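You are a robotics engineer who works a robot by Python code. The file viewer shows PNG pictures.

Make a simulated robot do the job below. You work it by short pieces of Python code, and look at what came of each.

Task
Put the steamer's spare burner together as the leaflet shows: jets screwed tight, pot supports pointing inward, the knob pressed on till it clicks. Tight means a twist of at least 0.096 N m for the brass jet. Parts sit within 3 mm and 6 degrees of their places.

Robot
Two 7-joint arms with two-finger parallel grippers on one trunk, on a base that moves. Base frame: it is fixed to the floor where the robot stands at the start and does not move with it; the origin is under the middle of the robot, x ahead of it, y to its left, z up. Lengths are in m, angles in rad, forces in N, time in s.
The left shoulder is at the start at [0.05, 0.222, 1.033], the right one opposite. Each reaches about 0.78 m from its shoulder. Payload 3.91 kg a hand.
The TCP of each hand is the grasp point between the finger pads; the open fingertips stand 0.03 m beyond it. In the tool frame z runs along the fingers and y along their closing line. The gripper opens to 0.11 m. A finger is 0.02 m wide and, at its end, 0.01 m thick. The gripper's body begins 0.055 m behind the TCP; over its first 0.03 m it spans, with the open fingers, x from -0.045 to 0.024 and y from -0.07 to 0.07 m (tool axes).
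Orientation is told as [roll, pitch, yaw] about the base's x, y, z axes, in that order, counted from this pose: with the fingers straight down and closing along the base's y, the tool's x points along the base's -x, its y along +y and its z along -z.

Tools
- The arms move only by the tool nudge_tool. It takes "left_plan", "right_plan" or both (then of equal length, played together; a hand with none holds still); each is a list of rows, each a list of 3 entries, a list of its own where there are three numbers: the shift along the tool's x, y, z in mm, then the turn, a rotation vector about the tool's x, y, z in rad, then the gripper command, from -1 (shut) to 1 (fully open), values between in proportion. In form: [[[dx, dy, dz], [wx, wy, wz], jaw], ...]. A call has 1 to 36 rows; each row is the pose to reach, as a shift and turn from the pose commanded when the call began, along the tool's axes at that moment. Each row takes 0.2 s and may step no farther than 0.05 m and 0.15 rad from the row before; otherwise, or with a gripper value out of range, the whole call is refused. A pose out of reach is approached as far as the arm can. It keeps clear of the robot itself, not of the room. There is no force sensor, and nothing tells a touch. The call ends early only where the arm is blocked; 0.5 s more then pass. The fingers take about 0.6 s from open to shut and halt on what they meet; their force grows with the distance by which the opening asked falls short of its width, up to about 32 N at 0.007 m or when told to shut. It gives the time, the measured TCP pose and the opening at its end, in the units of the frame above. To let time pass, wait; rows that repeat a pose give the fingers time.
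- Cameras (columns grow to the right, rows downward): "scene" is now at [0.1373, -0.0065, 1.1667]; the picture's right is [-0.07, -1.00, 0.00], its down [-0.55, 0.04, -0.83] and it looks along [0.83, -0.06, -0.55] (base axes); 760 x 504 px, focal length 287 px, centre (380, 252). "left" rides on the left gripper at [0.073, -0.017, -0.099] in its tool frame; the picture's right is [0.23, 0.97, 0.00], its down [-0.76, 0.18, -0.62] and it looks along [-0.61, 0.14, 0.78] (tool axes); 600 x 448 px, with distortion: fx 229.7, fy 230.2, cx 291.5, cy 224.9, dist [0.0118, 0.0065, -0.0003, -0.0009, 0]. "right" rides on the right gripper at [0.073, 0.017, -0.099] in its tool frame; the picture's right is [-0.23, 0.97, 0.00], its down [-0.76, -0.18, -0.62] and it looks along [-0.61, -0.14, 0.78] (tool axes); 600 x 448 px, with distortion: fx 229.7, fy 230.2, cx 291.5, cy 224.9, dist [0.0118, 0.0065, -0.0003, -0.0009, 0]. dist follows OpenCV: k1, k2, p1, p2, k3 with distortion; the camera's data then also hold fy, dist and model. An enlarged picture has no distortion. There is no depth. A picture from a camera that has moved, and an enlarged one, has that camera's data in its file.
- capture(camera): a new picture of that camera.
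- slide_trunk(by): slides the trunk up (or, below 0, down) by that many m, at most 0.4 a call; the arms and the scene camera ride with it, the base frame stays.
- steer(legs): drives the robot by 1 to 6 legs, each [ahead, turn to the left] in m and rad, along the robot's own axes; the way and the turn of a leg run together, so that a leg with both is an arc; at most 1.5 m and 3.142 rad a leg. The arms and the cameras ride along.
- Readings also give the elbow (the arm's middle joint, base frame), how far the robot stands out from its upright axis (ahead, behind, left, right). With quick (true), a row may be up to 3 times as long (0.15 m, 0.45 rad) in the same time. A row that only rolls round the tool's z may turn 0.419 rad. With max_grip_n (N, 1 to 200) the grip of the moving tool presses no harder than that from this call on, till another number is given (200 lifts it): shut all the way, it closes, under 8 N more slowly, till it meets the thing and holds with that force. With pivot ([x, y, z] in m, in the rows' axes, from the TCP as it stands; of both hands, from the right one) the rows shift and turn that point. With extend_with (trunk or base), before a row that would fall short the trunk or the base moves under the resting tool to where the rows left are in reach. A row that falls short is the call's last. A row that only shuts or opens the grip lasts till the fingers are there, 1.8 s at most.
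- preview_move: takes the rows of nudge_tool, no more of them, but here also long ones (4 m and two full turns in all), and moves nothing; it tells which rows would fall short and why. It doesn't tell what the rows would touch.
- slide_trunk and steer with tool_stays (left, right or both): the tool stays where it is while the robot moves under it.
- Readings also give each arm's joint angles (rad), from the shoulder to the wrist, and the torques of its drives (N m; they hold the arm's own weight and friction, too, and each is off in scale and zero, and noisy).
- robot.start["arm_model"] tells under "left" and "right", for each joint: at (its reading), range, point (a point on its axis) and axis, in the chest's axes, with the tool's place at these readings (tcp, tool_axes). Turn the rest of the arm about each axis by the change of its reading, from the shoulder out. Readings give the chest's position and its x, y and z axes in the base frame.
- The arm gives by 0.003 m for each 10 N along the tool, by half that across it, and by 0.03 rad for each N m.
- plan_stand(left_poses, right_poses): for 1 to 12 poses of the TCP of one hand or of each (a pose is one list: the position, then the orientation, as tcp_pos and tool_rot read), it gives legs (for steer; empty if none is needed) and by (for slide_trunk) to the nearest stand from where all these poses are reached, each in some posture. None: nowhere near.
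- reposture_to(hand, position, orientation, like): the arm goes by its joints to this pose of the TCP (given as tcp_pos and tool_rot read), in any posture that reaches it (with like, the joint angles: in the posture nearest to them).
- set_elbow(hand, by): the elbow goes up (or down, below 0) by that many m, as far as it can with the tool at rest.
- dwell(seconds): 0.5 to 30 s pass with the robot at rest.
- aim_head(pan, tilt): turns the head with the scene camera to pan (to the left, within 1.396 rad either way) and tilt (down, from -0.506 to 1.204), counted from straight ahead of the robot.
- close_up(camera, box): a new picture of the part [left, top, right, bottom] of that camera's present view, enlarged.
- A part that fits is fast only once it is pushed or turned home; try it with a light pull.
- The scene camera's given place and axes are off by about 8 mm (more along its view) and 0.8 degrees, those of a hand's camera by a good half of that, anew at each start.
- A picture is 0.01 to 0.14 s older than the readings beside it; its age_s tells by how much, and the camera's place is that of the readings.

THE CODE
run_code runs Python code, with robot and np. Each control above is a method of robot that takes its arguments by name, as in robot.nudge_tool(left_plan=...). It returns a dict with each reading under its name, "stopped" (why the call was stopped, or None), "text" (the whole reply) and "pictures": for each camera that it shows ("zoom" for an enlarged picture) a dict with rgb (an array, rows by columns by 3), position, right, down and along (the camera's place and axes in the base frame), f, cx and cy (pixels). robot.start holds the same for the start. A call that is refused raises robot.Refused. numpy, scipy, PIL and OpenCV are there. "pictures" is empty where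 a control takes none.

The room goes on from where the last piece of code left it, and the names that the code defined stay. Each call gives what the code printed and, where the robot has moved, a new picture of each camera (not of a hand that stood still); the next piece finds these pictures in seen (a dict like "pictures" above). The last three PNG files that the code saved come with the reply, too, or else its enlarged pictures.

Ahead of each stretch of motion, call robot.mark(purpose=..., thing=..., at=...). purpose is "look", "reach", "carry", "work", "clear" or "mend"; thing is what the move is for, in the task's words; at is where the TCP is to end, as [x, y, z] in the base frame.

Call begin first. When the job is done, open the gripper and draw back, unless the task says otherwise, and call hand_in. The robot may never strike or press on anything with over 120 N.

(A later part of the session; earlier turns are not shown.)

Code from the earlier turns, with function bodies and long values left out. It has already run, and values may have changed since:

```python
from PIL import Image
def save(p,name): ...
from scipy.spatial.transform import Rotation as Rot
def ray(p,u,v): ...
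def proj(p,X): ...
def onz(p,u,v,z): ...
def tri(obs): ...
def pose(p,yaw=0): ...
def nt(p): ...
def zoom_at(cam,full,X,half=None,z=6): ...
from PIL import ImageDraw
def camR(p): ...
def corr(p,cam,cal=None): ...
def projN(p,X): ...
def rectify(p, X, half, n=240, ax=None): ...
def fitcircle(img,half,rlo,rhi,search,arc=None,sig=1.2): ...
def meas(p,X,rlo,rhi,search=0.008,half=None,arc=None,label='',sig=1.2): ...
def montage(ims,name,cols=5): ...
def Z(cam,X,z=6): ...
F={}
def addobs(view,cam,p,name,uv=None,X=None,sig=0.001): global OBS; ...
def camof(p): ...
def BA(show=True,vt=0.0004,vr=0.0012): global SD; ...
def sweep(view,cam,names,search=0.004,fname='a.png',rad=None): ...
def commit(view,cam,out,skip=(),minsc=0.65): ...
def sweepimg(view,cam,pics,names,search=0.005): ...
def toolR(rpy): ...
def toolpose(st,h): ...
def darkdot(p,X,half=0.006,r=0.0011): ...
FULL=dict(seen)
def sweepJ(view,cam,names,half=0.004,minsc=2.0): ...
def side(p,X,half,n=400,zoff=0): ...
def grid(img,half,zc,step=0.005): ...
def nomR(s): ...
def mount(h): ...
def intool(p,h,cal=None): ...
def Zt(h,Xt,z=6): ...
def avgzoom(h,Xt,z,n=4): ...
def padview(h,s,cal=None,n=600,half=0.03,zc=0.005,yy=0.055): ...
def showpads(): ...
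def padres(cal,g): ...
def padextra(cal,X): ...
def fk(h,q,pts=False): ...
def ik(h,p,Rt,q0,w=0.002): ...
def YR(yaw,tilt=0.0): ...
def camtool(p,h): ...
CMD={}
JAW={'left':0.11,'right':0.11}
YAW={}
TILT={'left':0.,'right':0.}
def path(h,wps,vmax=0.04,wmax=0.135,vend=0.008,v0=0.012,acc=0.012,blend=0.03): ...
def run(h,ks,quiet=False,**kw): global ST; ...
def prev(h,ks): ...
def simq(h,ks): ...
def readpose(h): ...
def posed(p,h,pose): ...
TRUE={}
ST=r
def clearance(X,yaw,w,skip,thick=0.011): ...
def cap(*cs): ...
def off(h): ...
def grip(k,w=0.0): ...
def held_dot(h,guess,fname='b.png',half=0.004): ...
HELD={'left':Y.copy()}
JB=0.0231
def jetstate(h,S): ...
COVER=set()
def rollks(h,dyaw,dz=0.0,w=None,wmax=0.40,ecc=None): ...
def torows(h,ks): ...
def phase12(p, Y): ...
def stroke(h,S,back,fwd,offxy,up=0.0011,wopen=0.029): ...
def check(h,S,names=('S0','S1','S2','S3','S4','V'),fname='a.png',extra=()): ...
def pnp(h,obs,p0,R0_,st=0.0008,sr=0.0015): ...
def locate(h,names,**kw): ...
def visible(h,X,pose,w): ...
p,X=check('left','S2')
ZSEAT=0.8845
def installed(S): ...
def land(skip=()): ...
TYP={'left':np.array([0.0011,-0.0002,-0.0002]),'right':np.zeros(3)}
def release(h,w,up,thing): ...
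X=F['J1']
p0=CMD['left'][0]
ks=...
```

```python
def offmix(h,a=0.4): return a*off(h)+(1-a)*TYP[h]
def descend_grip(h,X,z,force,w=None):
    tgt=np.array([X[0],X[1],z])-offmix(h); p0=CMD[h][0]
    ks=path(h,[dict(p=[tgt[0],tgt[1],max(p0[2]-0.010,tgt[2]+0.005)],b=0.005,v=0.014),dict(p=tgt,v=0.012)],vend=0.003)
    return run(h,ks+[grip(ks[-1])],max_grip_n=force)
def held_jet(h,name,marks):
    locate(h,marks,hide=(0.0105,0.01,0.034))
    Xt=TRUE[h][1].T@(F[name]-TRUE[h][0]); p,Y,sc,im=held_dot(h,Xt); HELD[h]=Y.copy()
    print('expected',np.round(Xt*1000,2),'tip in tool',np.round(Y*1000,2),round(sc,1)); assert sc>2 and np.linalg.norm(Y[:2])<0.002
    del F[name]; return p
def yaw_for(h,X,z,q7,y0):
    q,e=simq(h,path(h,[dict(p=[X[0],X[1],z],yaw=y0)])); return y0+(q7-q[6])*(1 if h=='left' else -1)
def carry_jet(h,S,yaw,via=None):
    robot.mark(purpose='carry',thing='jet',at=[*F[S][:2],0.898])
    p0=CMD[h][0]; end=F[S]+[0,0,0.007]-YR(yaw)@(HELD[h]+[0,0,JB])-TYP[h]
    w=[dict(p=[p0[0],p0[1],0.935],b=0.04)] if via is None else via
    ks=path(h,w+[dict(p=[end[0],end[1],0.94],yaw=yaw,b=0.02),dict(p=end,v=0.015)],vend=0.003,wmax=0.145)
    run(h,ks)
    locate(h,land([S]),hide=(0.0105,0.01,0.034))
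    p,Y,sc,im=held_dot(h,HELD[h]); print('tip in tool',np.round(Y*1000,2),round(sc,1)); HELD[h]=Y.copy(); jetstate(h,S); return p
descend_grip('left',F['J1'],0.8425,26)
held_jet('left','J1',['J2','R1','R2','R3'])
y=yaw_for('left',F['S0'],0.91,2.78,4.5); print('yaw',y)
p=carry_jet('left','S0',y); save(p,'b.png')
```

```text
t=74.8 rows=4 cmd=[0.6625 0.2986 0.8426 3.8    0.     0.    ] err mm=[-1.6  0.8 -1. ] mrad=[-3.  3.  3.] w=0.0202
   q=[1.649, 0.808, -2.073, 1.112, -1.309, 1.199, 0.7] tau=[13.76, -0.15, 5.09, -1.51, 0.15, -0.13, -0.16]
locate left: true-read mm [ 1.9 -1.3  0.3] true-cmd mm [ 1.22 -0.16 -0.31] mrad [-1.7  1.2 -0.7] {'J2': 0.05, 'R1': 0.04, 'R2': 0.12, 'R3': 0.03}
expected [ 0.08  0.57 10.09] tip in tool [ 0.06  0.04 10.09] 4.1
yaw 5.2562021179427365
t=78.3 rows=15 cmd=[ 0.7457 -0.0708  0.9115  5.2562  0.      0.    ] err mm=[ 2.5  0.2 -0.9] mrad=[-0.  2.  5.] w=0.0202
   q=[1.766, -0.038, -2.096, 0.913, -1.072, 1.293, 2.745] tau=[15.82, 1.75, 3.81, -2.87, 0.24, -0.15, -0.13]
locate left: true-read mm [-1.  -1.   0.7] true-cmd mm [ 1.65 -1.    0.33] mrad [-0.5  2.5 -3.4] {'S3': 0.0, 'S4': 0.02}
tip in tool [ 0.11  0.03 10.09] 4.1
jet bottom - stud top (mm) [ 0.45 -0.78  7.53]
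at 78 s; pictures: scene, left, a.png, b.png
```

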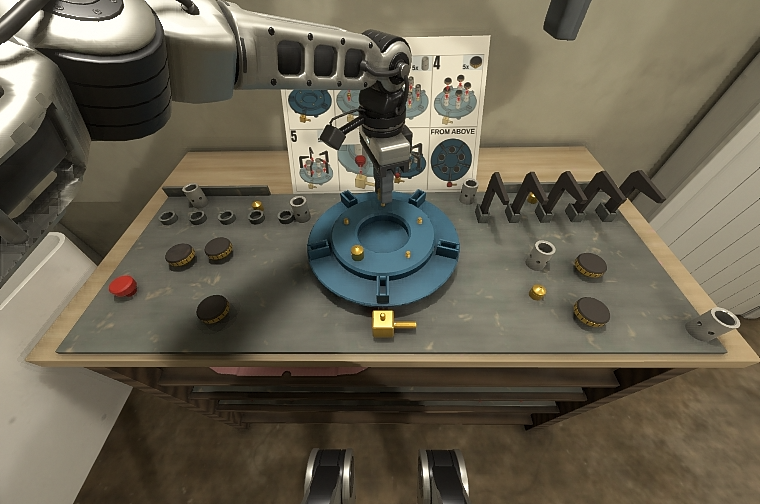

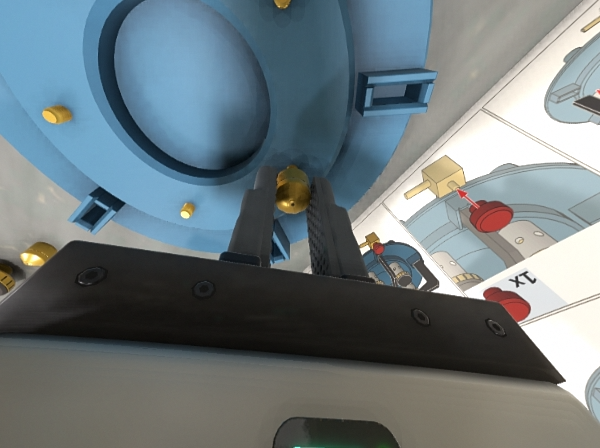

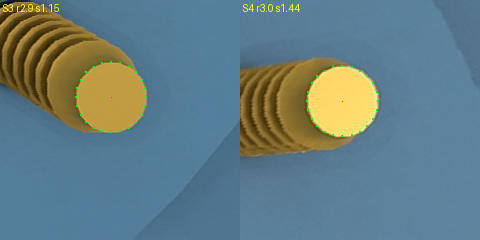

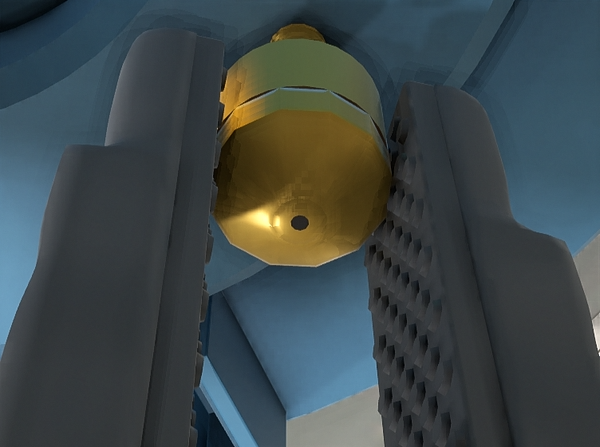

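```python
def set_jet(h,S):
    Rt=CMD[h][1]; o=offmix(h); tgt=F[S]+[0,0,-0.0071]-Rt@(HELD[h]+[0,0,JB])-o; p0=CMD[h][0]
    ks=path(h,[dict(p=[tgt[0],tgt[1],p0[2]-0.004],b=0.002,v=0.004),dict(p=tgt,v=0.003)],vend=0.0015,v0=0.003)
    run(h,ks)
    locate(h,land([S]),hide=(0.0105,0.01,0.034))
    p,Y,sc,im=held_dot(h,HELD[h]); print('tip in tool',np.round(Y*1000,2),round(sc,1)); d=jetstate(h,S)
    ph=phase12(p,HELD[h]); PH0[S]=(np.degrees(trueyaw(h))-ph[0])%30; print('phase',ph,'world',round(PH0[S],1)); return d
def trueyaw(h): return YAW[h]+Rot.from_matrix(TRUE[h][1]@CMD[h][1].T).as_rotvec()[2]
PH0={}
def check(h,S,fname='a.png',extra=()):
    locate(h,land([S])+list(extra),hide=(0.0105,0.01,0.034),fname=fname)
    p1,R1=TRUE[h]; c=intool(FULL[h],h)['position']
    g=R1.T@(np.array([*F[S][:2],p1[2]-HELD[h][2]])-p1)
    p,Y,sc,im=held_dot(h,g)
    o=p1+R1@c; d=R1@(Y-c); tt=((F[S][:2]-o[:2])@d[:2])/(d[:2]@d[:2]); X=o+tt*d
    HELD[h]=R1.T@(X-p1); ph=phase12(p,HELD[h])
    print('tip in tool',np.round(HELD[h]*1000,2),'sc',round(sc,1),'side miss',round(np.linalg.norm((X-F[S])[:2])*1000,2),'bottom-studtop',round((X[2]-JB-F[S][2])*1000,2),'phase',ph[0],'world phase',round((np.degrees(trueyaw(h))-ph[0])%30,1),'start',round(PH0.get(S,0),1))
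    return p,X
d=set_jet('left','S0')
```

```text
t=79.5 rows=5 cmd=[ 0.7455 -0.0705  0.8972  5.2562  0.      0.    ] err mm=[-0.4 -0.6  0.7] mrad=[1. 1. 5.] w=0.0202
   q=[1.744, -0.04, -2.105, 0.913, -1.084, 1.271, 2.749] tau=[14.24, 0.64, 3.75, -2.29, 0.34, -0.01, -0.19]
locate left: true-read mm [0.2 0.7 0.1] true-cmd mm [ 1.29 -0.56  1.19] mrad [ 0.8 -0.2  3.5] {'S3': 0.02, 'S4': 0.02}
tip in tool [ 0.14 -0.02 10.09] 4.3
jet bottom - stud top (mm) [-0.03 -0.01 -5.92]
phase (np.float64(21.0), np.float64(10.3), 6.5, 0.89) world 10.4
at 80 s; pictures: scene, left, a.png
```

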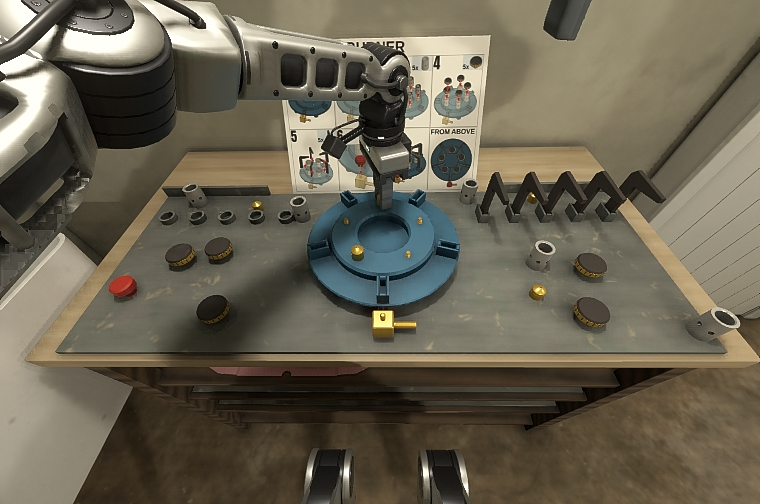

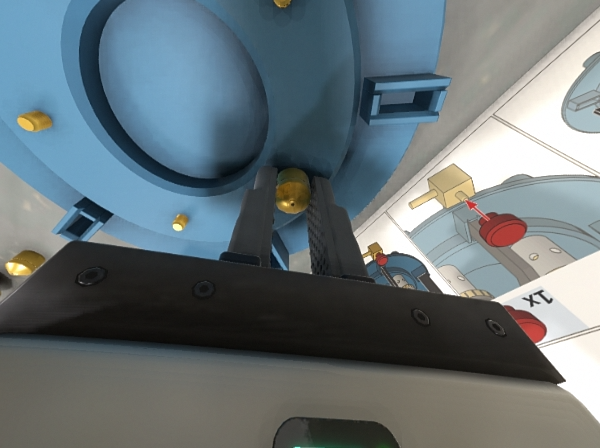

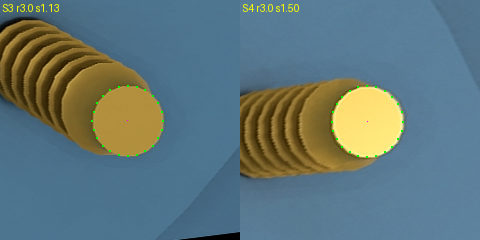

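```python
robot.mark(purpose='work',thing='jet',at=[*F['S0'][:2],0.8945])
run('left',rollks('left',-5.55,dz=-0.0009,ecc=HELD['left'],wmax=0.41))
p,X=check('left','S0')
assert X[2]-JB-F['S0'][2]<-0.0065
oxy=np.array([0.0013,-0.0004])
run('left',stroke('left','S0',5.66,5.7,oxy,up=0.0013))
p,X=check('left','S0')
```

```text
t=82.9 rows=15 cmd=[ 0.7455 -0.0705  0.8963 -0.2938  0.      0.    ] err mm=[2.3 0.6 0.2] mrad=[-1. -2. -1.] w=0.0202
   q=[1.583, 0.021, -1.763, 0.915, -1.443, 1.426, -2.752] tau=[14.34, 1.5, 3.83, -0.57, -0.06, 0.36, -0.21]
locate left: true-read mm [-0.8 -0.9  0.3] true-cmd mm [ 1.4  -0.53  0.81] mrad [-1.3 -1.4  3.8] {'S1': 0.0, 'S4': 0.01}
tip in tool [ 0.18 -0.04 10.  ] sc 3.9 side miss 0.08 bottom-studtop -7.12 phase 21.0 world phase 22.4 start 10.4
t=91.2 rows=32 cmd=[ 0.7455 -0.0706  0.8964 -0.3338  0.      0.    ] err mm=[ 0.7  0.6 -1.6] mrad=[-1.  3. -3.] w=0.02
   q=[1.59, 0.023, -1.772, 0.916, -1.429, 1.426, -2.796] tau=[16.82, 2.37, 4.71, -1.46, -0.24, 0.45, -0.17]
locate left: true-read mm [-0.8 -1.1  0.5] true-cmd mm [ 0.84 -0.25 -0.77] mrad [-0.9  3.1  3.3] {'S1': 0.0, 'S4': 0.02}
tip in tool [-0.53 -0.07  9.63] sc 3.8 side miss 0.1 bottom-studtop -8.16 phase 16.0 world phase 25.1 start 10.4
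at 91 s; pictures: scene, left, a.png
```

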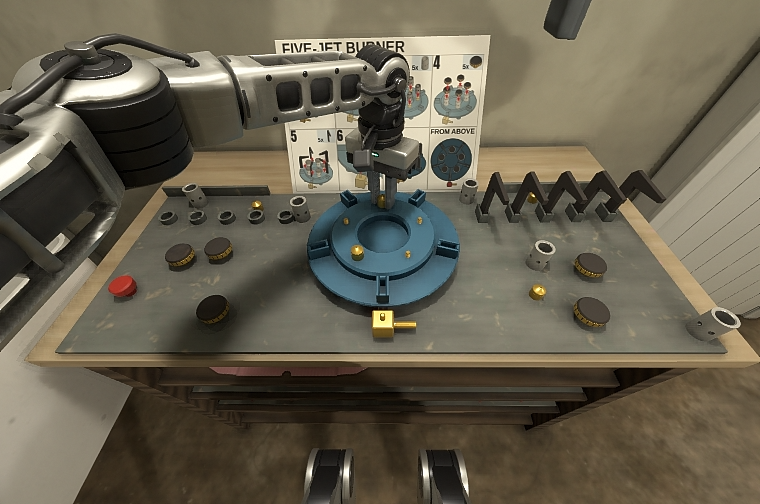

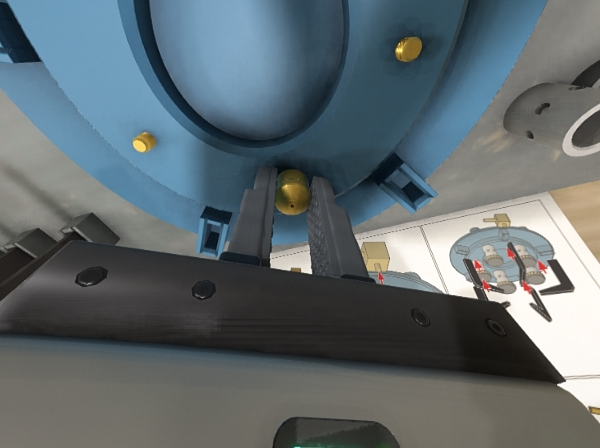

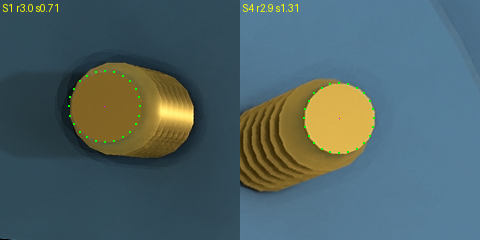

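```python
run('left',stroke('left','S0',5.7,5.7,oxy,up=0.0004))
p,X=check('left','S0')
ks=stroke('left','S0',5.4,3.0,oxy,up=0.0)
run('left',ks)
p,X=check('left','S0'); save(p,'b.png')
```

```text
t=99.0 rows=32 cmd=[ 0.7455 -0.0706  0.8957 -0.3338  0.      0.    ] err mm=[ 0.8  0.5 -0.5] mrad=[ 2.  3. -2.] w=0.02
   q=[1.581, 0.017, -1.754, 0.906, -1.447, 1.436, -2.796] tau=[15.54, 1.62, 4.31, -1.34, -0.36, -0.4, -0.16]
locate left: true-read mm [ 0.5 -0.3  1.1] true-cmd mm [ 0.96 -0.38  0.32] mrad [ 1.7  4.5 12.2] {'S1': 0.01, 'S4': 0.02}
tip in tool [-0.42 -0.04 11.13] sc 3.9 side miss 0.14 bottom-studtop -9.3 phase 12.0 world phase 29.6 start 10.4
t=105.6 rows=26 cmd=[ 0.7455 -0.0706  0.8951  2.0662  0.      0.    ] err mm=[ 0.7  1.  -0.6] mrad=[-4. -2.  3.] w=0.0204
   q=[1.63, 0.016, -1.862, 0.922, -1.342, 1.375, -0.396] tau=[15.97, 1.9, 4.16, -0.98, -0.16, 0.13, -0.37]
locate left: true-read mm [-0.7 -0.4  0.5] true-cmd mm [ 0.8  -0.1   0.02] mrad [-4.4 -3.9 13.6] {'S3': 0.21, 'S4': 0.05, 'V': 0.37}
tip in tool [ 0.51 -0.02 10.87] sc 4.0 side miss 0.26 bottom-studtop -9.94 phase 19.0 world phase 10.2 start 10.4
at 106 s; pictures: scene, left, a.png, b.png
```

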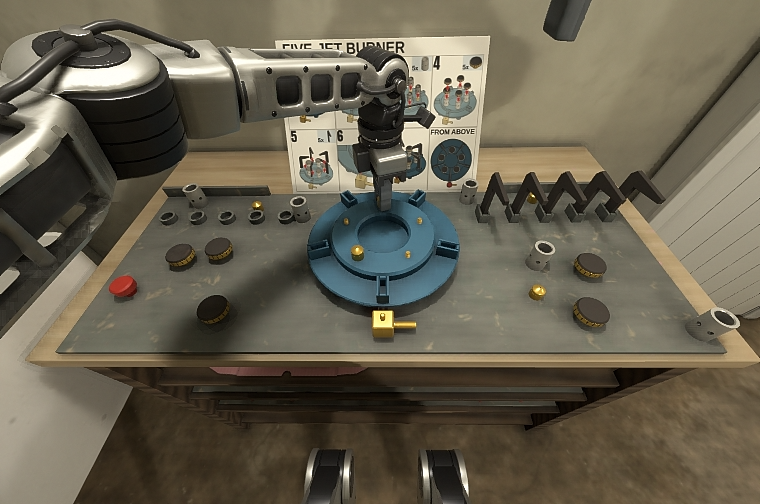

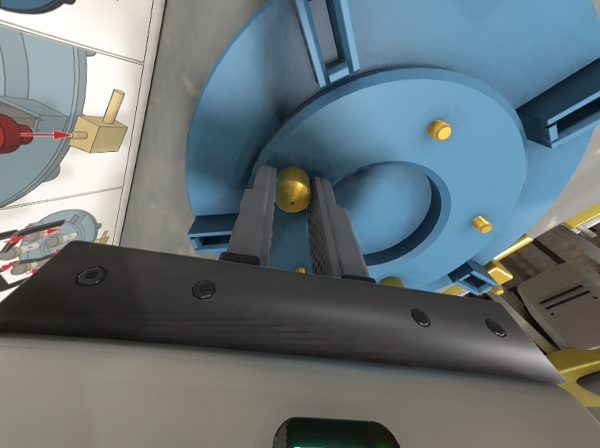

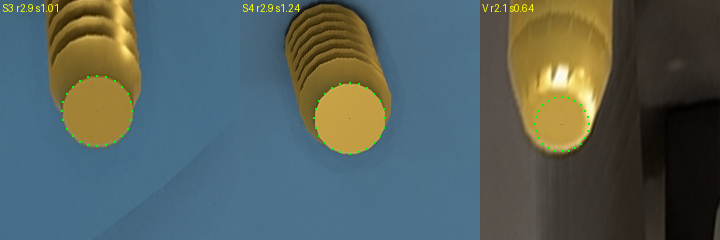

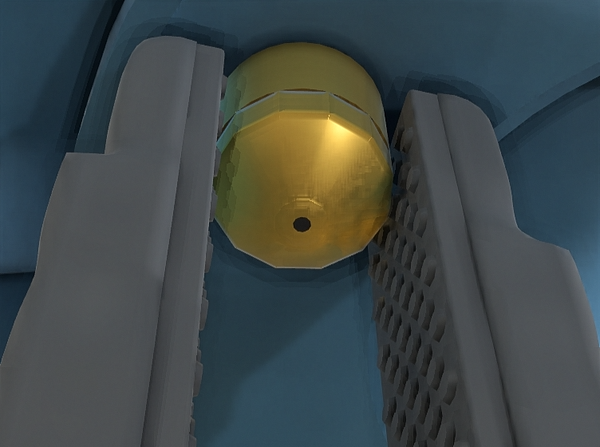

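```python
installed('S0')
release('left',0.033,0.03,'jet')
def goto_jet(h,name,yaw,w,marks,zt=0.935,first=None):
    X=F[name]; robot.mark(purpose='reach',thing='jet',at=[*X[:2],0.8425]); print(clearance(X,yaw,w,[name]))
    p0=CMD[h][0]; d=X-p0; d[2]=0; d/=np.linalg.norm(d)
    ks=path(h,[dict(p=p0+0.02*d+[0,0,0.022],yaw=YAW[h]+0.1*(yaw-YAW[h]),w=w,b=0.03),dict(p=[*X[:2],zt],yaw=yaw-0.03*(yaw-YAW[h]),b=0.04),dict(p=[*X[:2],0.873]-TYP[h],yaw=yaw,v=0.025)],wmax=0.145,vend=0.003)
    run(h,ks); locate(h,[name]+marks)
goto_jet('left','J2',3.5,0.033,['R1','R2','R3','T1','T2'])
```

```text
(np.float64(10.0), 'R3')
t=109.9 rows=14 cmd=[0.7399 0.2058 0.8732 3.5    0.     0.033 ] err mm=[-0.4  1.5 -0.2] mrad=[-2. -5. -3.] w=0.0334
   q=[1.618, 0.496, -1.963, 0.873, -1.292, 1.314, 0.49] tau=[16.2, 0.79, 3.89, -1.22, 0.06, -0.23, -0.08]
locate left: true-read mm [ 0.2 -0.6  1.4] true-cmd mm [ 0.4  -0.05  0.33] mrad [-2.8 -5.1 -2.5] {'J2': 0.13, 'R2': 0.12, 'R3': 0.03, 'T2': 0.05}
at 110 s; pictures: scene, left, a.png
```

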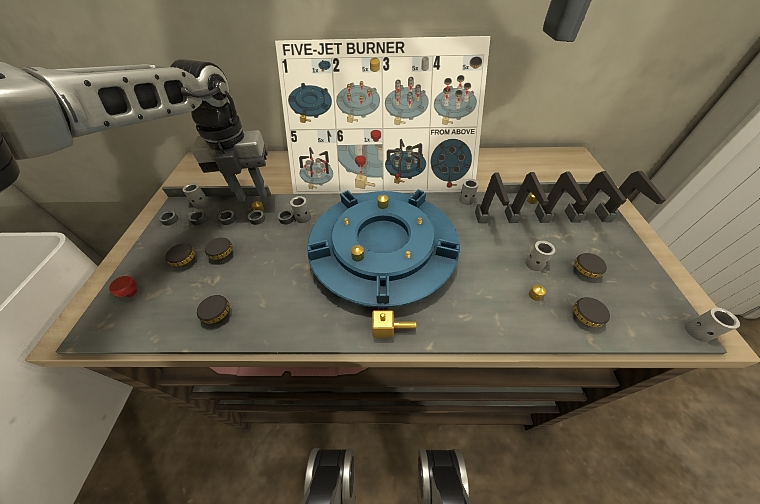

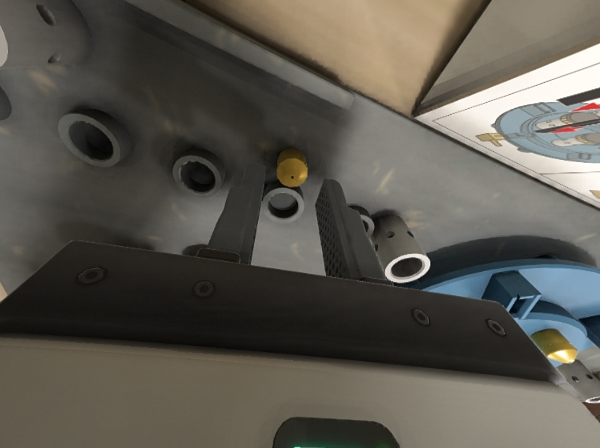

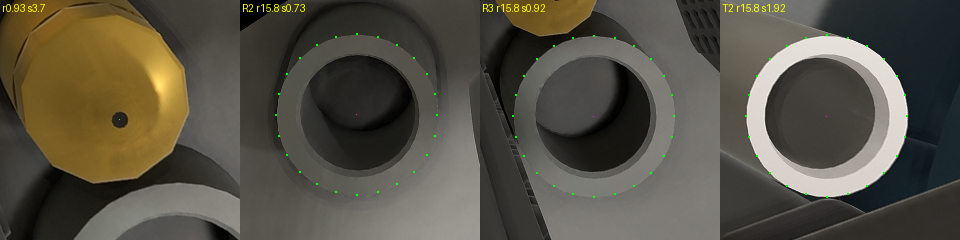

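```python
descend_grip('left',F['J2'],0.8427,26)
held_jet('left','J2',['R1','R2','T2'])
y=yaw_for('left',F['S1'],0.91,2.84,4.5); print('yaw',y)
p=carry_jet('left','S1',y); save(p,'b.png')
d=jetstate('left','S1'); assert np.linalg.norm(d[:2])<0.004
d=set_jet('left','S1')
```

```text
t=111.6 rows=4 cmd=[0.7402 0.2058 0.8427 3.5    0.     0.    ] err mm=[ 0.6  0.6 -2.1] mrad=[-3. -0. -3.] w=0.0201
   q=[1.548, 0.459, -1.958, 0.794, -1.295, 1.276, 0.454] tau=[16.79, 0.84, 3.82, -1.11, 0.06, -0.23, -0.11]
locate left: true-read mm [ 0.8 -0.5 -0.8] true-cmd mm [ 2.65  0.07 -1.7 ] mrad [-3.4 -0.8 -1.6] {'R2': 0.02}
expected [-1.78 -0.47  8.78] tip in tool [-2.29 -0.06  8.78] 4.3
Traceback (most recent call last):
  File "code55", line 3, in <module>
    held_jet('left','J2',['R1','R2','T2'])
    ~~~~~~~~^^^^^^^^^^^^^^^^^^^^^^^^^^^^^^
  File "code50", line 10, in held_jet
    print('expected',np.round(Xt*1000,2),'tip in tool',np.round(Y*1000,2),round(sc,1)); assert sc>2 and np.linalg.norm(Y[:2])<0.002
                                                                                               ^^^^^^^^^^^^^^^^^^^^^^^^^^^^^^^^^^^^
AssertionError
at 112 s; pictures: scene, left, a.png
```

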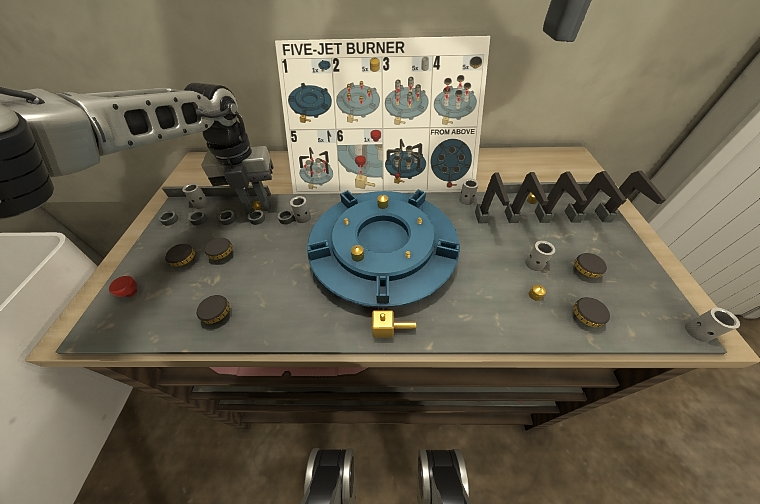

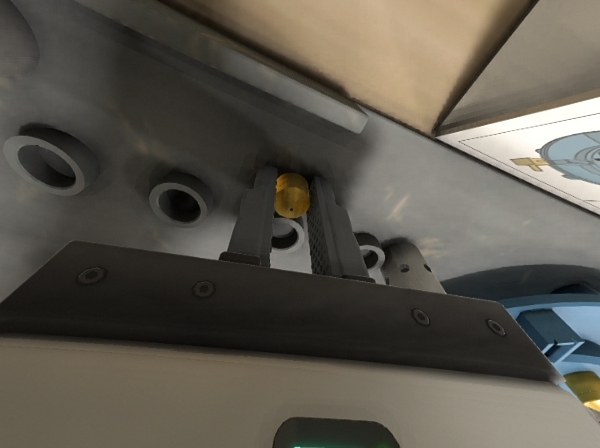

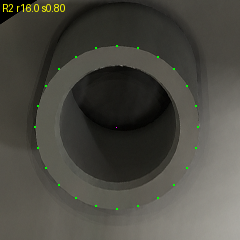

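```python
print(ST['chest position'])
locate('left',['R1','R2','R5','R4'])
Xt=TRUE['left'][1].T@(F['J2']-TRUE['left'][0]); p,Y,sc,im=held_dot('left',Xt); print(Xt*1000,Y*1000,sc,phase12(p,Y))
def shoulder_depth(h,p,Y):
    pass
save(p,'b.png')
```

```text
[0.2135, -0.1798, 1.125]
locate left: true-read mm [ 0.9 -0.5 -0.5] true-cmd mm [ 2.77  0.01 -1.49] mrad [-3.2 -0.8 -2.7] {'R2': 0.05, 'R5': 0.02}
[-1.8792 -0.5666  8.9964] [-2.4415 -0.031   8.9964] 4.206900147437748 (np.float64(14.0), np.float64(10.1), 6.0, 1.01)
at 112 s; pictures: a.png, b.png
```

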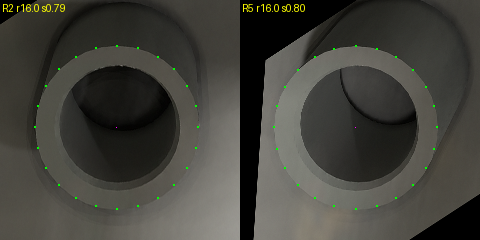

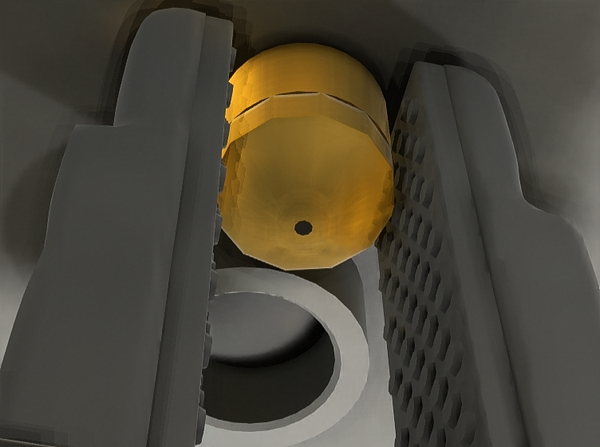

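```python
HELD['left']=np.array([-0.0023,-0.00005,0.0088]); del F['J2']
y=yaw_for('left',F['S1'],0.91,2.84,4.5); print('yaw',y)
p=carry_jet('left','S1',y); save(p,'b.png')
```

```text
yaw 5.151176998423686
t=115.4 rows=17 cmd=[ 0.6845 -0.0128  0.9102  5.1512  0.      0.    ] err mm=[ 0.1  3.1 -0.6] mrad=[1. 0. 5.] w=0.0201
   q=[1.878, 0.272, -2.119, 1.415, -1.176, 1.185, 2.796] tau=[14.78, 0.96, 5.31, -2.07, 0.12, -0.15, -0.15]
locate left: true-read mm [-0.6 -0.5  0.5] true-cmd mm [ 0.    2.04 -0.29] mrad [-0.7  1.1  4.8] {'JS2': 0.01}
tip in tool [-2.32 -0.06  8.8 ] 4.2
jet bottom - stud top (mm) [-1.13  2.2   6.91]
at 115 s; pictures: scene, left, a.png, b.png
```

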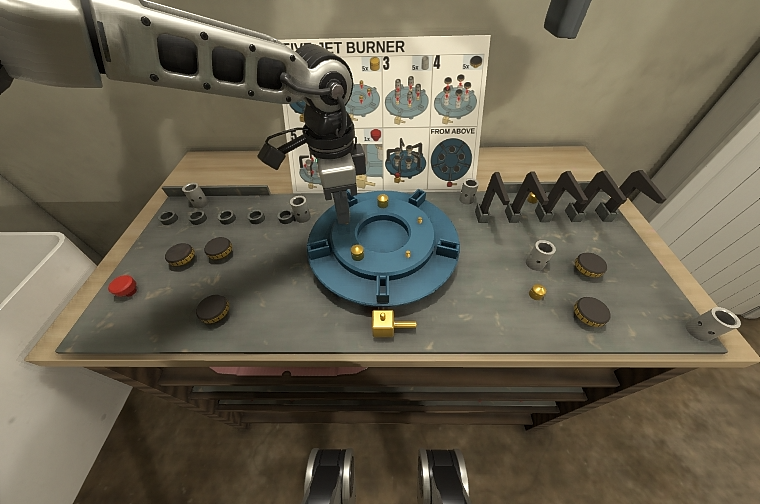

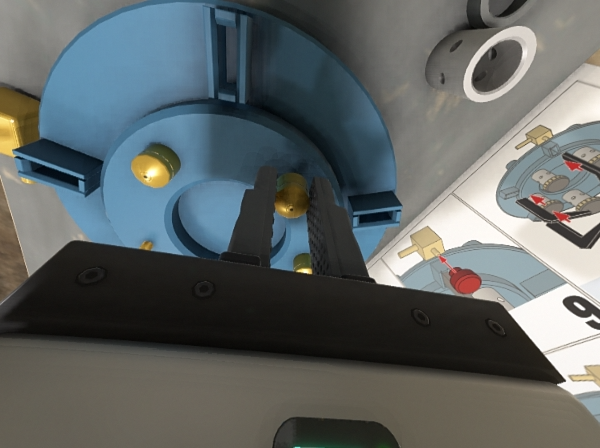

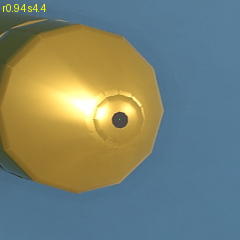

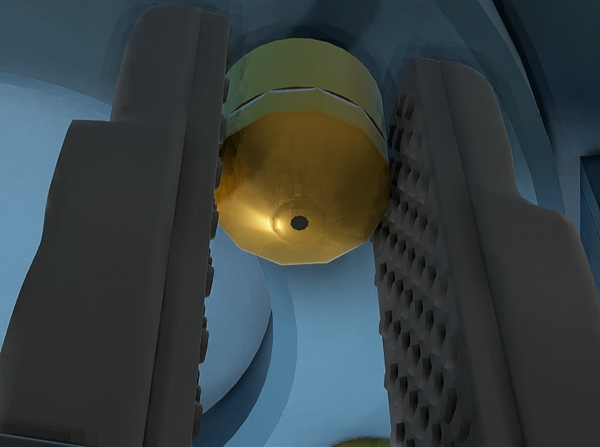

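```python
XL={'left':['T2'],'right':['T3','T4']}
HAND=['left']
def land(skip=()): return [('J'+s if s in COVER else s) for s in ('S0','S1','S2','S3','S4') if s not in skip]+['V']+[k for k in XL[HAND[0]] if k in F]
def pre_jet(h,S):
    Rt=CMD[h][1]; tgt=F[S]+[0,0,0.0015]-Rt@(HELD[h]+[0,0,JB])-offmix(h,0.5)
    run(h,path(h,[dict(p=tgt,v=0.003)],vend=0.0015,v0=0.003))
    locate(h,land([S]),hide=(0.0105,0.01,0.034)); return jetstate(h,S)
def set_jet(h,S,a=0.4):
    Rt=CMD[h][1]; o=offmix(h,a); tgt=F[S]+[0,0,-0.0071]-Rt@(HELD[h]+[0,0,JB])-o; p0=CMD[h][0]
    ks=path(h,[dict(p=[tgt[0],tgt[1],max(p0[2]-0.004,tgt[2]+0.007)],b=0.002,v=0.004),dict(p=tgt,v=0.003)],vend=0.0015,v0=0.003)
    run(h,ks)
    locate(h,land([S]),hide=(0.0105,0.01,0.034))
    p,Y,sc,im=held_dot(h,HELD[h]); print('tip in tool',np.round(Y*1000,2),round(sc,1)); d=jetstate(h,S)
    ph=phase12(p,HELD[h]); PH0[S]=(np.degrees(trueyaw(h))-ph[0])%30; print('phase',ph,'world',round(PH0[S],1)); return d
locate('left',land(['S1']),hide=(0.0105,0.01,0.034)); d=jetstate('left','S1')
d=pre_jet('left','S1'); assert np.linalg.norm(d[:2])<0.0025
d=set_jet('left','S1',a=0.8)
```

```text
locate left: true-read mm [-0.6 -0.8  0.3] true-cmd mm [-0.01  1.73 -0.57] mrad [-0.8  1.1  3.6] {'JS2': 0.01, 'T2': 0.01}
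jet bottom - stud top (mm) [-1.14  1.89  6.63]
t=116.2 rows=2 cmd=[ 0.6851 -0.0138  0.9048  5.1512  0.      0.    ] err mm=[0.8 1.9 0.2] mrad=[-1.  0.  3.] w=0.0201
   q=[1.866, 0.264, -2.121, 1.405, -1.182, 1.178, 2.796] tau=[14.92, 0.48, 5.09, -1.47, 0.05, -0.17, -0.11]
locate left: true-read mm [-0.1  0.1 -0.1] true-cmd mm [ 1.45  1.25 -0.26] mrad [-0.6  0.4  2.7] {'JS2': 0.0, 'T2': 0.0}
jet bottom - stud top (mm) [0.9  0.47 1.63]
t=117.0 rows=3 cmd=[ 0.6842 -0.014   0.8961  5.1512  0.      0.    ] err mm=[-0.4  2.   0.8] mrad=[-1.  0.  3.] w=0.0201
   q=[1.852, 0.26, -2.126, 1.401, -1.19, 1.166, 2.798] tau=[13.88, 0.72, 5.08, -2.74, -0.15, -0.38, -0.17]
locate left: true-read mm [ 1.  -0.8  0.8] true-cmd mm [1.47 0.87 0.99] mrad [-0.9  1.6  2.2] {'JS2': 0.01, 'T2': 0.01}
tip in tool [-2.28 -0.08  8.8 ] 4.2
jet bottom - stud top (mm) [ 0.04 -0.12 -5.86]
phase (np.float64(13.0), np.float64(10.3), 6.5, 0.79) world 12.3
at 117 s; pictures: scene, left, a.png
```

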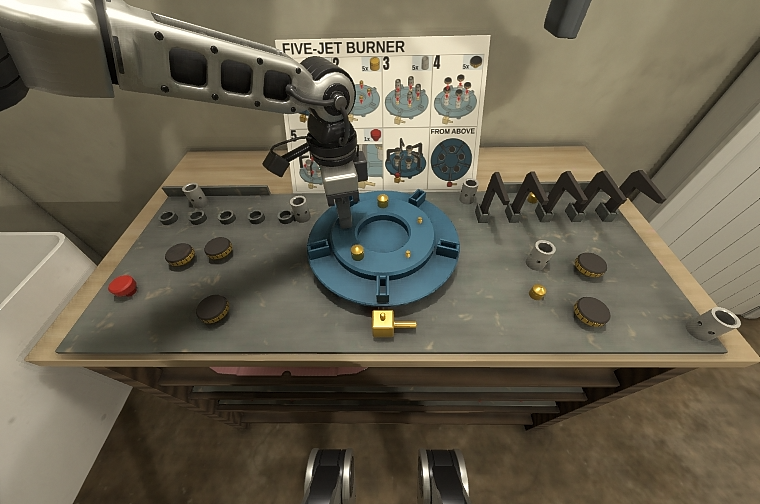

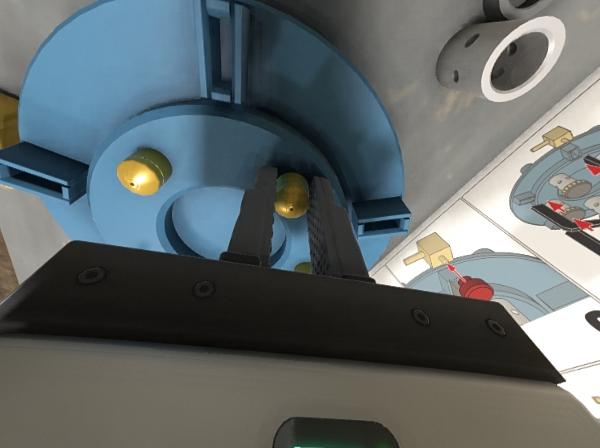

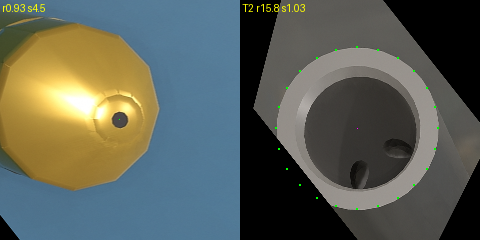

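```python
def screw(h,S,first,plan,oxy):
    robot.mark(purpose='work',thing='jet',at=[*F[S][:2],0.8945])
    try: run(h,rollks(h,-first,dz=-0.0009,ecc=HELD[h],wmax=0.41))
    except robot.Refused as e:
        print('refused',e); run(h,rollks(h,-first,dz=-0.0009,ecc=HELD[h],wmax=0.145))
    p,X=check(h,S); assert X[2]-JB-F[S][2]<-0.0064
    done=first
    for back,fwd in plan:
        ztip=F[S][2]+JB-0.00588-done/(2*np.pi)*0.00125
        up=(ztip+0.0107-TYP[h][2])-CMD[h][0][2]
        run(h,stroke(h,S,back,fwd,oxy,up=up)); done+=fwd
        p,X=check(h,S); exp=-0.00588-min(done,18.85)/(2*np.pi)*0.00125
        print('   turned',round(done,2),'expected',round(exp*1000,2))
        assert abs(X[2]-JB-F[S][2]-exp)<0.001
    return p
p=screw('left','S1',5.6,[(4.68,4.68)]*3,np.array([0.0013,0.0002])); save(p,'b.png')
```

```text
t=120.4 rows=15 cmd=[ 0.6831 -0.015   0.8952 -0.4488  0.      0.    ] err mm=[-0.   0.8  0.4] mrad=[-0. -3.  2.] w=0.0201
   q=[1.651, 0.344, -1.81, 1.415, -1.463, 1.372, -2.737] tau=[13.87, 0.11, 6.37, -0.15, 0.41, -0.26, -0.19]
locate left: true-read mm [ 0.4 -0.4  0.1] true-cmd mm [1.33 0.83 0.51] mrad [-0.8 -2.1 18.1] {'JS2': 0.06, 'S3': 0.05, 'T2': 0.02}
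tip in tool [-2.3  -0.02  8.62] sc 3.9 side miss 0.06 bottom-studtop -7.06 phase 13.0 world phase 22.3 start 12.3
t=127.0 rows=28 cmd=[ 0.6852 -0.0153  0.8971 -0.4488  0.      0.    ] err mm=[-0.2  1.2  0.7] mrad=[ 0.  3. -0.] w=0.0201
   q=[1.639, 0.335, -1.794, 1.393, -1.468, 1.388, -2.751] tau=[15.16, 0.63, 6.46, -1.38, -0.36, -0.44, -0.19]
locate left: true-read mm [ 0.5 -0.3  0.6] true-cmd mm [1.5  0.22 0.44] mrad [-0.2  4.   6.9] {'JS2': 0.02, 'S3': 0.02, 'T2': 0.01}
tip in tool [ 0.14 -0.05 11.29] sc 3.6 side miss 0.03 bottom-studtop -7.88 phase 11.0 world phase 23.7 start 12.3
   turned 10.28 expected -7.93
t=133.8 rows=28 cmd=[ 0.6852 -0.0153  0.8962 -0.4488  0.      0.    ] err mm=[ 0.3  1.5 -0.2] mrad=[1. 6. 1.] w=0.0201
   q=[1.627, 0.337, -1.785, 1.393, -1.48, 1.389, -2.747] tau=[14.28, 0.93, 6.16, -0.5, 0.09, -0.04, -0.17]
locate left: true-read mm [ 1.1 -0.5  0.1] true-cmd mm [ 1.54  0.21 -0.1 ] mrad [-0.3  5.6 11.3] {'JS2': 0.03, 'S3': 0.03, 'T2': 0.01}
tip in tool [ 0.17 -0.06 10.81] sc 4.0 side miss 0.03 bottom-studtop -8.86 phase 10.0 world phase 24.9 start 12.3
   turned 14.96 expected -8.86
t=140.6 rows=28 cmd=[ 0.6852 -0.0153  0.8953 -0.4488  0.      0.    ] err mm=[0.8 1.3 0.6] mrad=[-0.  2.  8.] w=0.0201
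   q=[1.628, 0.335, -1.785, 1.391, -1.478, 1.388, -2.742] tau=[13.45, 0.85, 4.99, -0.03, 0.05, -0.12, -0.4]
locate left: true-read mm [ 1.  -1.3  0.2] true-cmd mm [ 2.02 -0.02  0.75] mrad [-1.9  2.9 11.4] {'JS2': 0.04, 'S3': 0.04, 'T2': 0.02}
tip in tool [ 0.72 -0.1  11.53] sc 3.8 side miss 0.03 bottom-studtop -9.67 phase 23.0 world phase 11.9 start 12.3
   turned 19.64 expected -9.63
at 141 s; pictures: scene, left, a.png, b.png
```

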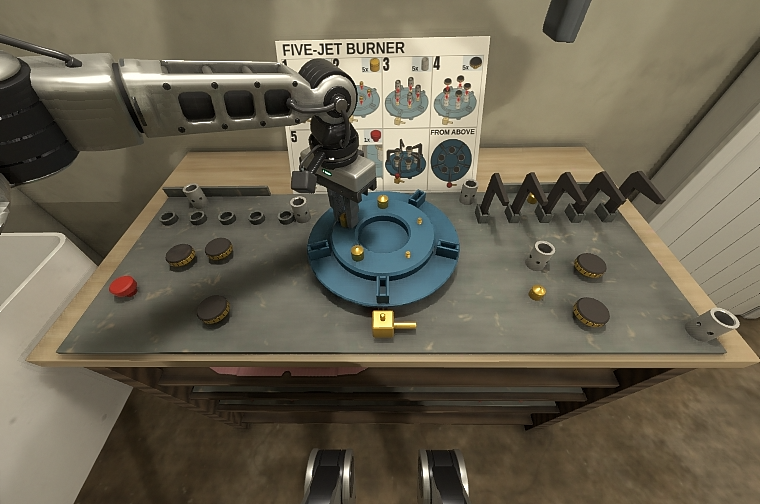

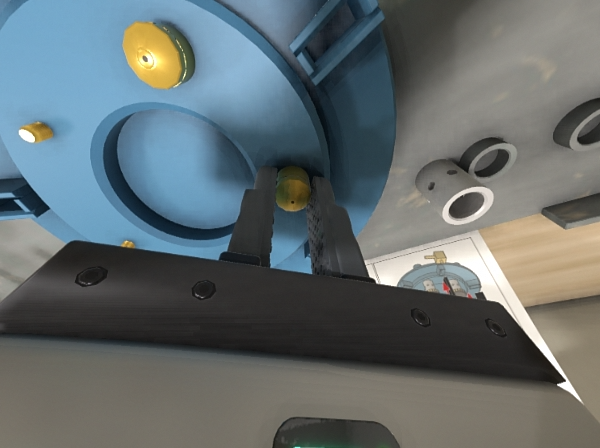

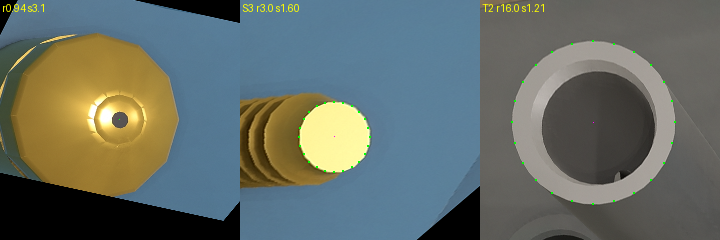

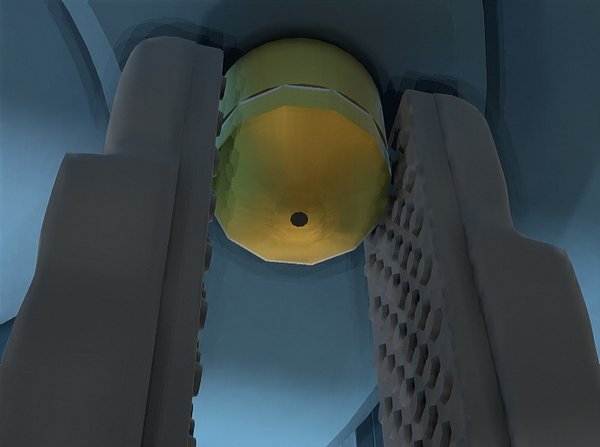

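```python
installed('S1')
release('left',0.033,0.03,'jet')
X=F['T1']; robot.mark(purpose='reach',thing='tube',at=[*X[:2],0.856])
p0=CMD['left'][0]
ks=path('left',[dict(p=p0+[0,0.02,0.022],yaw=YAW['left']+0.1,w=0.04,b=0.03),dict(p=[X[0]-0.004,X[1]-0.004,0.945],yaw=0.5,tilt=-0.25,w=0.048,b=0.035),dict(p=[*X[:2],0.902],v=0.02)],vend=0.003)
prev('left',ks); run('left',ks)
locate('left',['T1','R1','R2','R3','R5'])
cap('scene','right')
# supports: side views
p=Z('scene',[0.81,-0.39,0.87],z=3.2); save(p,'b.png'); SUPS=p
p=Z('right',[0.81,-0.39,0.87],z=4.5); save(p,'c.png'); SUPR=p
```

```text
13 rows: every row is in reach
t=145.0 rows=13 cmd=[ 0.7357  0.3448  0.902   0.5    -0.25    0.048 ] err mm=[-0.3 -0.  -0.4] mrad=[-2.  1. -4.] w=0.0479
   q=[1.599, 0.721, -1.803, 0.827, -1.506, 1.201, -2.728] tau=[15.48, 1.17, 4.47, -0.65, 0.02, -0.32, -0.1]
locate left: true-read mm [1.2 0.  0.3] true-cmd mm [ 1.43 -0.55 -0.19] mrad [-2.8  1.8 -6.6] {'T1': 0.05, 'R1': 0.08, 'R5': 0.06}
at 145 s; pictures: scene, left, a.png, b.png, c.png
```

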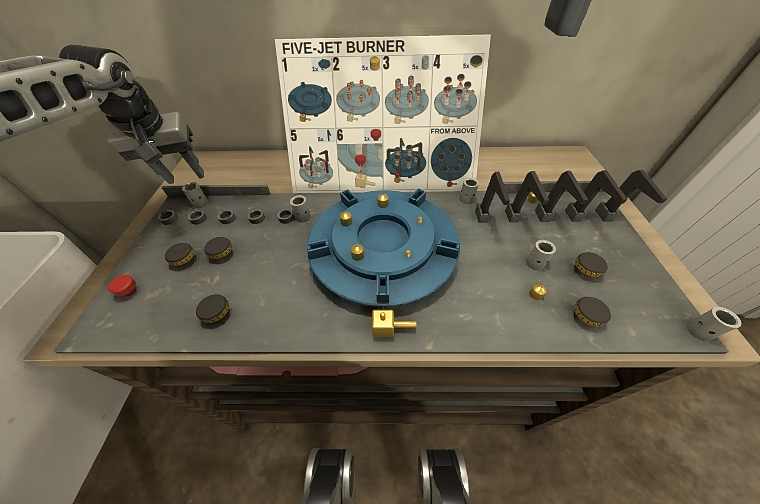

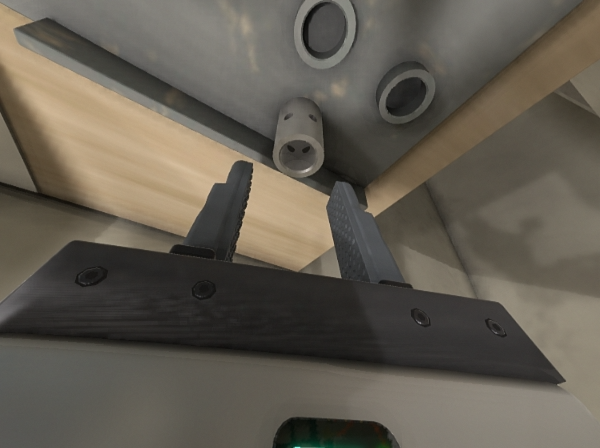

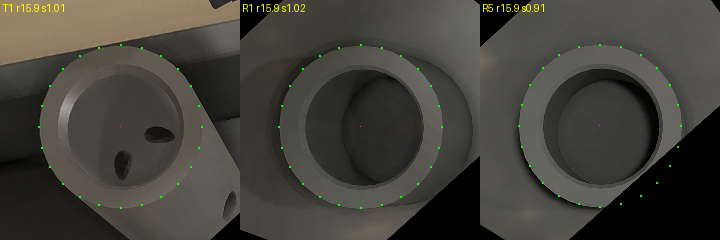

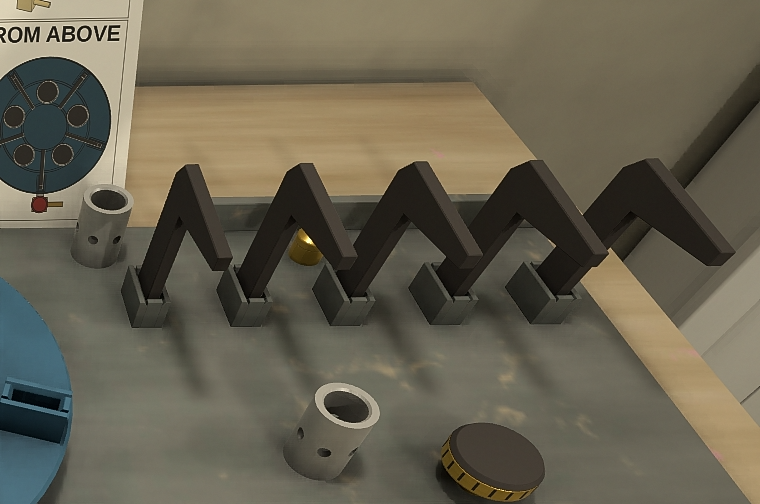

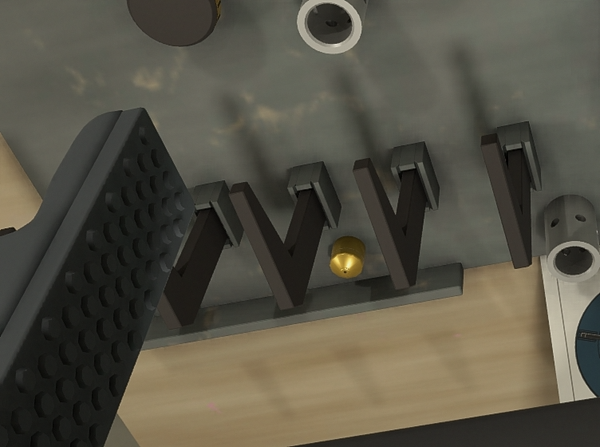

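```python
pose_r=None
locate('right',['T3','T4','T5','J4','J5','S3','S4','V'],search=0.004,fname='x.png')
SR=posed(SUPR,'right',TRUE['right'])
th=0.2; 
print('bench dir from rings',np.arctan2(*(F['R3']-F['R1'])[1::-1])+np.pi/2)
th=float(np.arctan2(*(F['R3']-F['R1'])[1::-1])+np.pi/2); N=np.array([np.cos(th),np.sin(th),0]); T=np.array([-np.sin(th),np.cos(th),0])
for a,b in [((192.5,165),(522.5,266.5)),((306,163),(406,288)),((421,162),(291,307)),((222.5,258.5),(488.5,145)),((348,258),(362,169)),((471,255),(239,193))]:
    X,e=tri([(SUPS,*a),(SR,*b)]); print(nt(X),e)
print('J5',nt(F['J5']),'T3',nt(F['T3']))
```

```text
locate right: true-read mm [ 0.2 -0.6 -0.5] true-cmd mm [ 0.17 -0.59 -0.51] mrad [ 0.2 -0.4  1.4] {'T3': 0.03, 'T4': 0.02, 'T5': 0.04, 'J4': 0.05, 'J5': 0.04, 'S3': 0.05, 'S4': 0.05, 'V': 0.02}
bench dir from rings 0.19421169296800067
[ 0.733  -0.4178  0.9225] [np.float64(0.2), np.float64(0.2)]
[ 0.7323 -0.479   0.9237] [np.float64(0.6), np.float64(0.6)]
[ 0.7307 -0.5405  0.9246] [np.float64(0.7), np.float64(0.7)]
[ 0.6636 -0.4186  0.914 ] [np.float64(0.3), np.float64(0.3)]
[ 0.6621 -0.4809  0.9153] [np.float64(0.3), np.float64(0.3)]
[ 0.6621 -0.5427  0.9161] [np.float64(0.2), np.float64(0.2)]
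J5 [ 0.788  -0.5405  0.8322] T3 [ 0.7928 -0.3981  0.8551]
at 145 s; pictures: x.png
```

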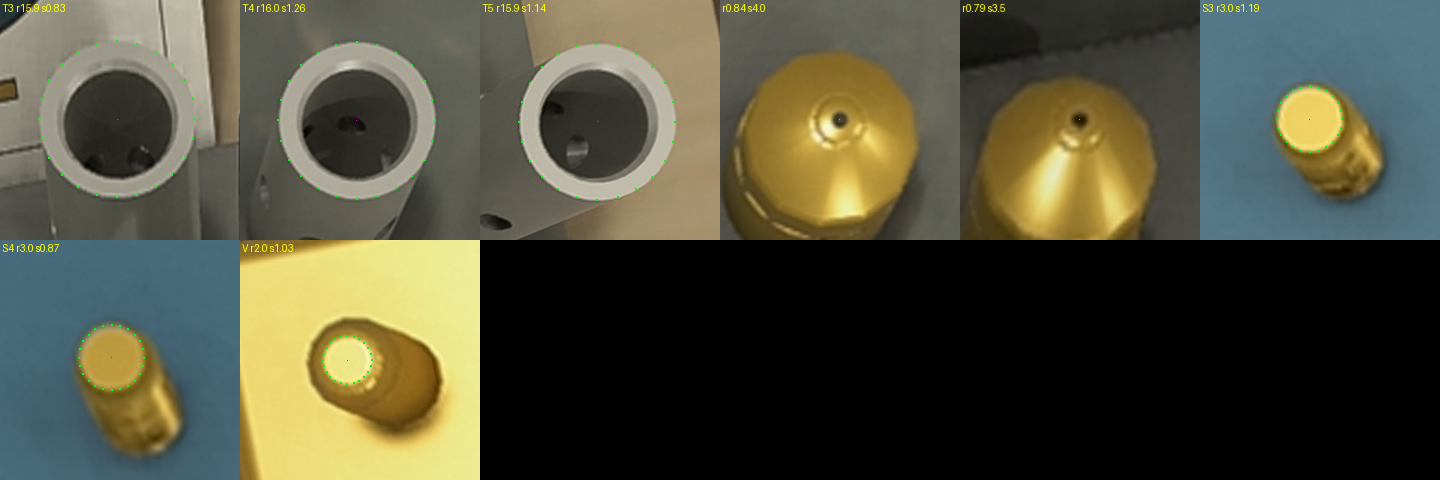

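```python
def planegrid(p,X,e1,half,n=640,step=0.01,gain=1.6,a0=None):
    img=rectify(p,X,half,n,ax=(e1,np.array([0,0,-1.]))); im=Image.fromarray(np.clip(img*float(gain),0,255).astype(np.uint8)); d=ImageDraw.Draw(im); s=n/2/half
    a0=X@e1 if a0 is None else a0
    for z in np.arange(np.ceil((X[2]-half)/step)*step,X[2]+half,step):
        v=(n-1)/2-(z-X[2])*s; d.text((1,v-5),f'{z*1000:.0f}',fill=(0,255,0))
        for a in np.arange(np.ceil((a0-half)/step)*step,a0+half,step):
            u=(n-1)/2+(a-a0)*s; d.rectangle([u-.5,v-.5,u+.5,v+.5],fill=(0,255,0))
    for a in np.arange(np.ceil((a0-half)/step)*step,a0+half,step):
        u=(n-1)/2+(a-a0)*s; d.text((u-8,n-12),f'{a*1000:.0f}',fill=(0,255,0))
    return im
ims=[]
for i in (4,2):
    X=0.71*N+(-0.4182-0.0625*i+0.005)*T+[0,0,0.872]
    p=Z('scene',X,z=5); ims.append(planegrid(p,X,N,0.075,gain=2))
montage(ims,'a.png')
```

```text
at 145 s; pictures: a.png
```

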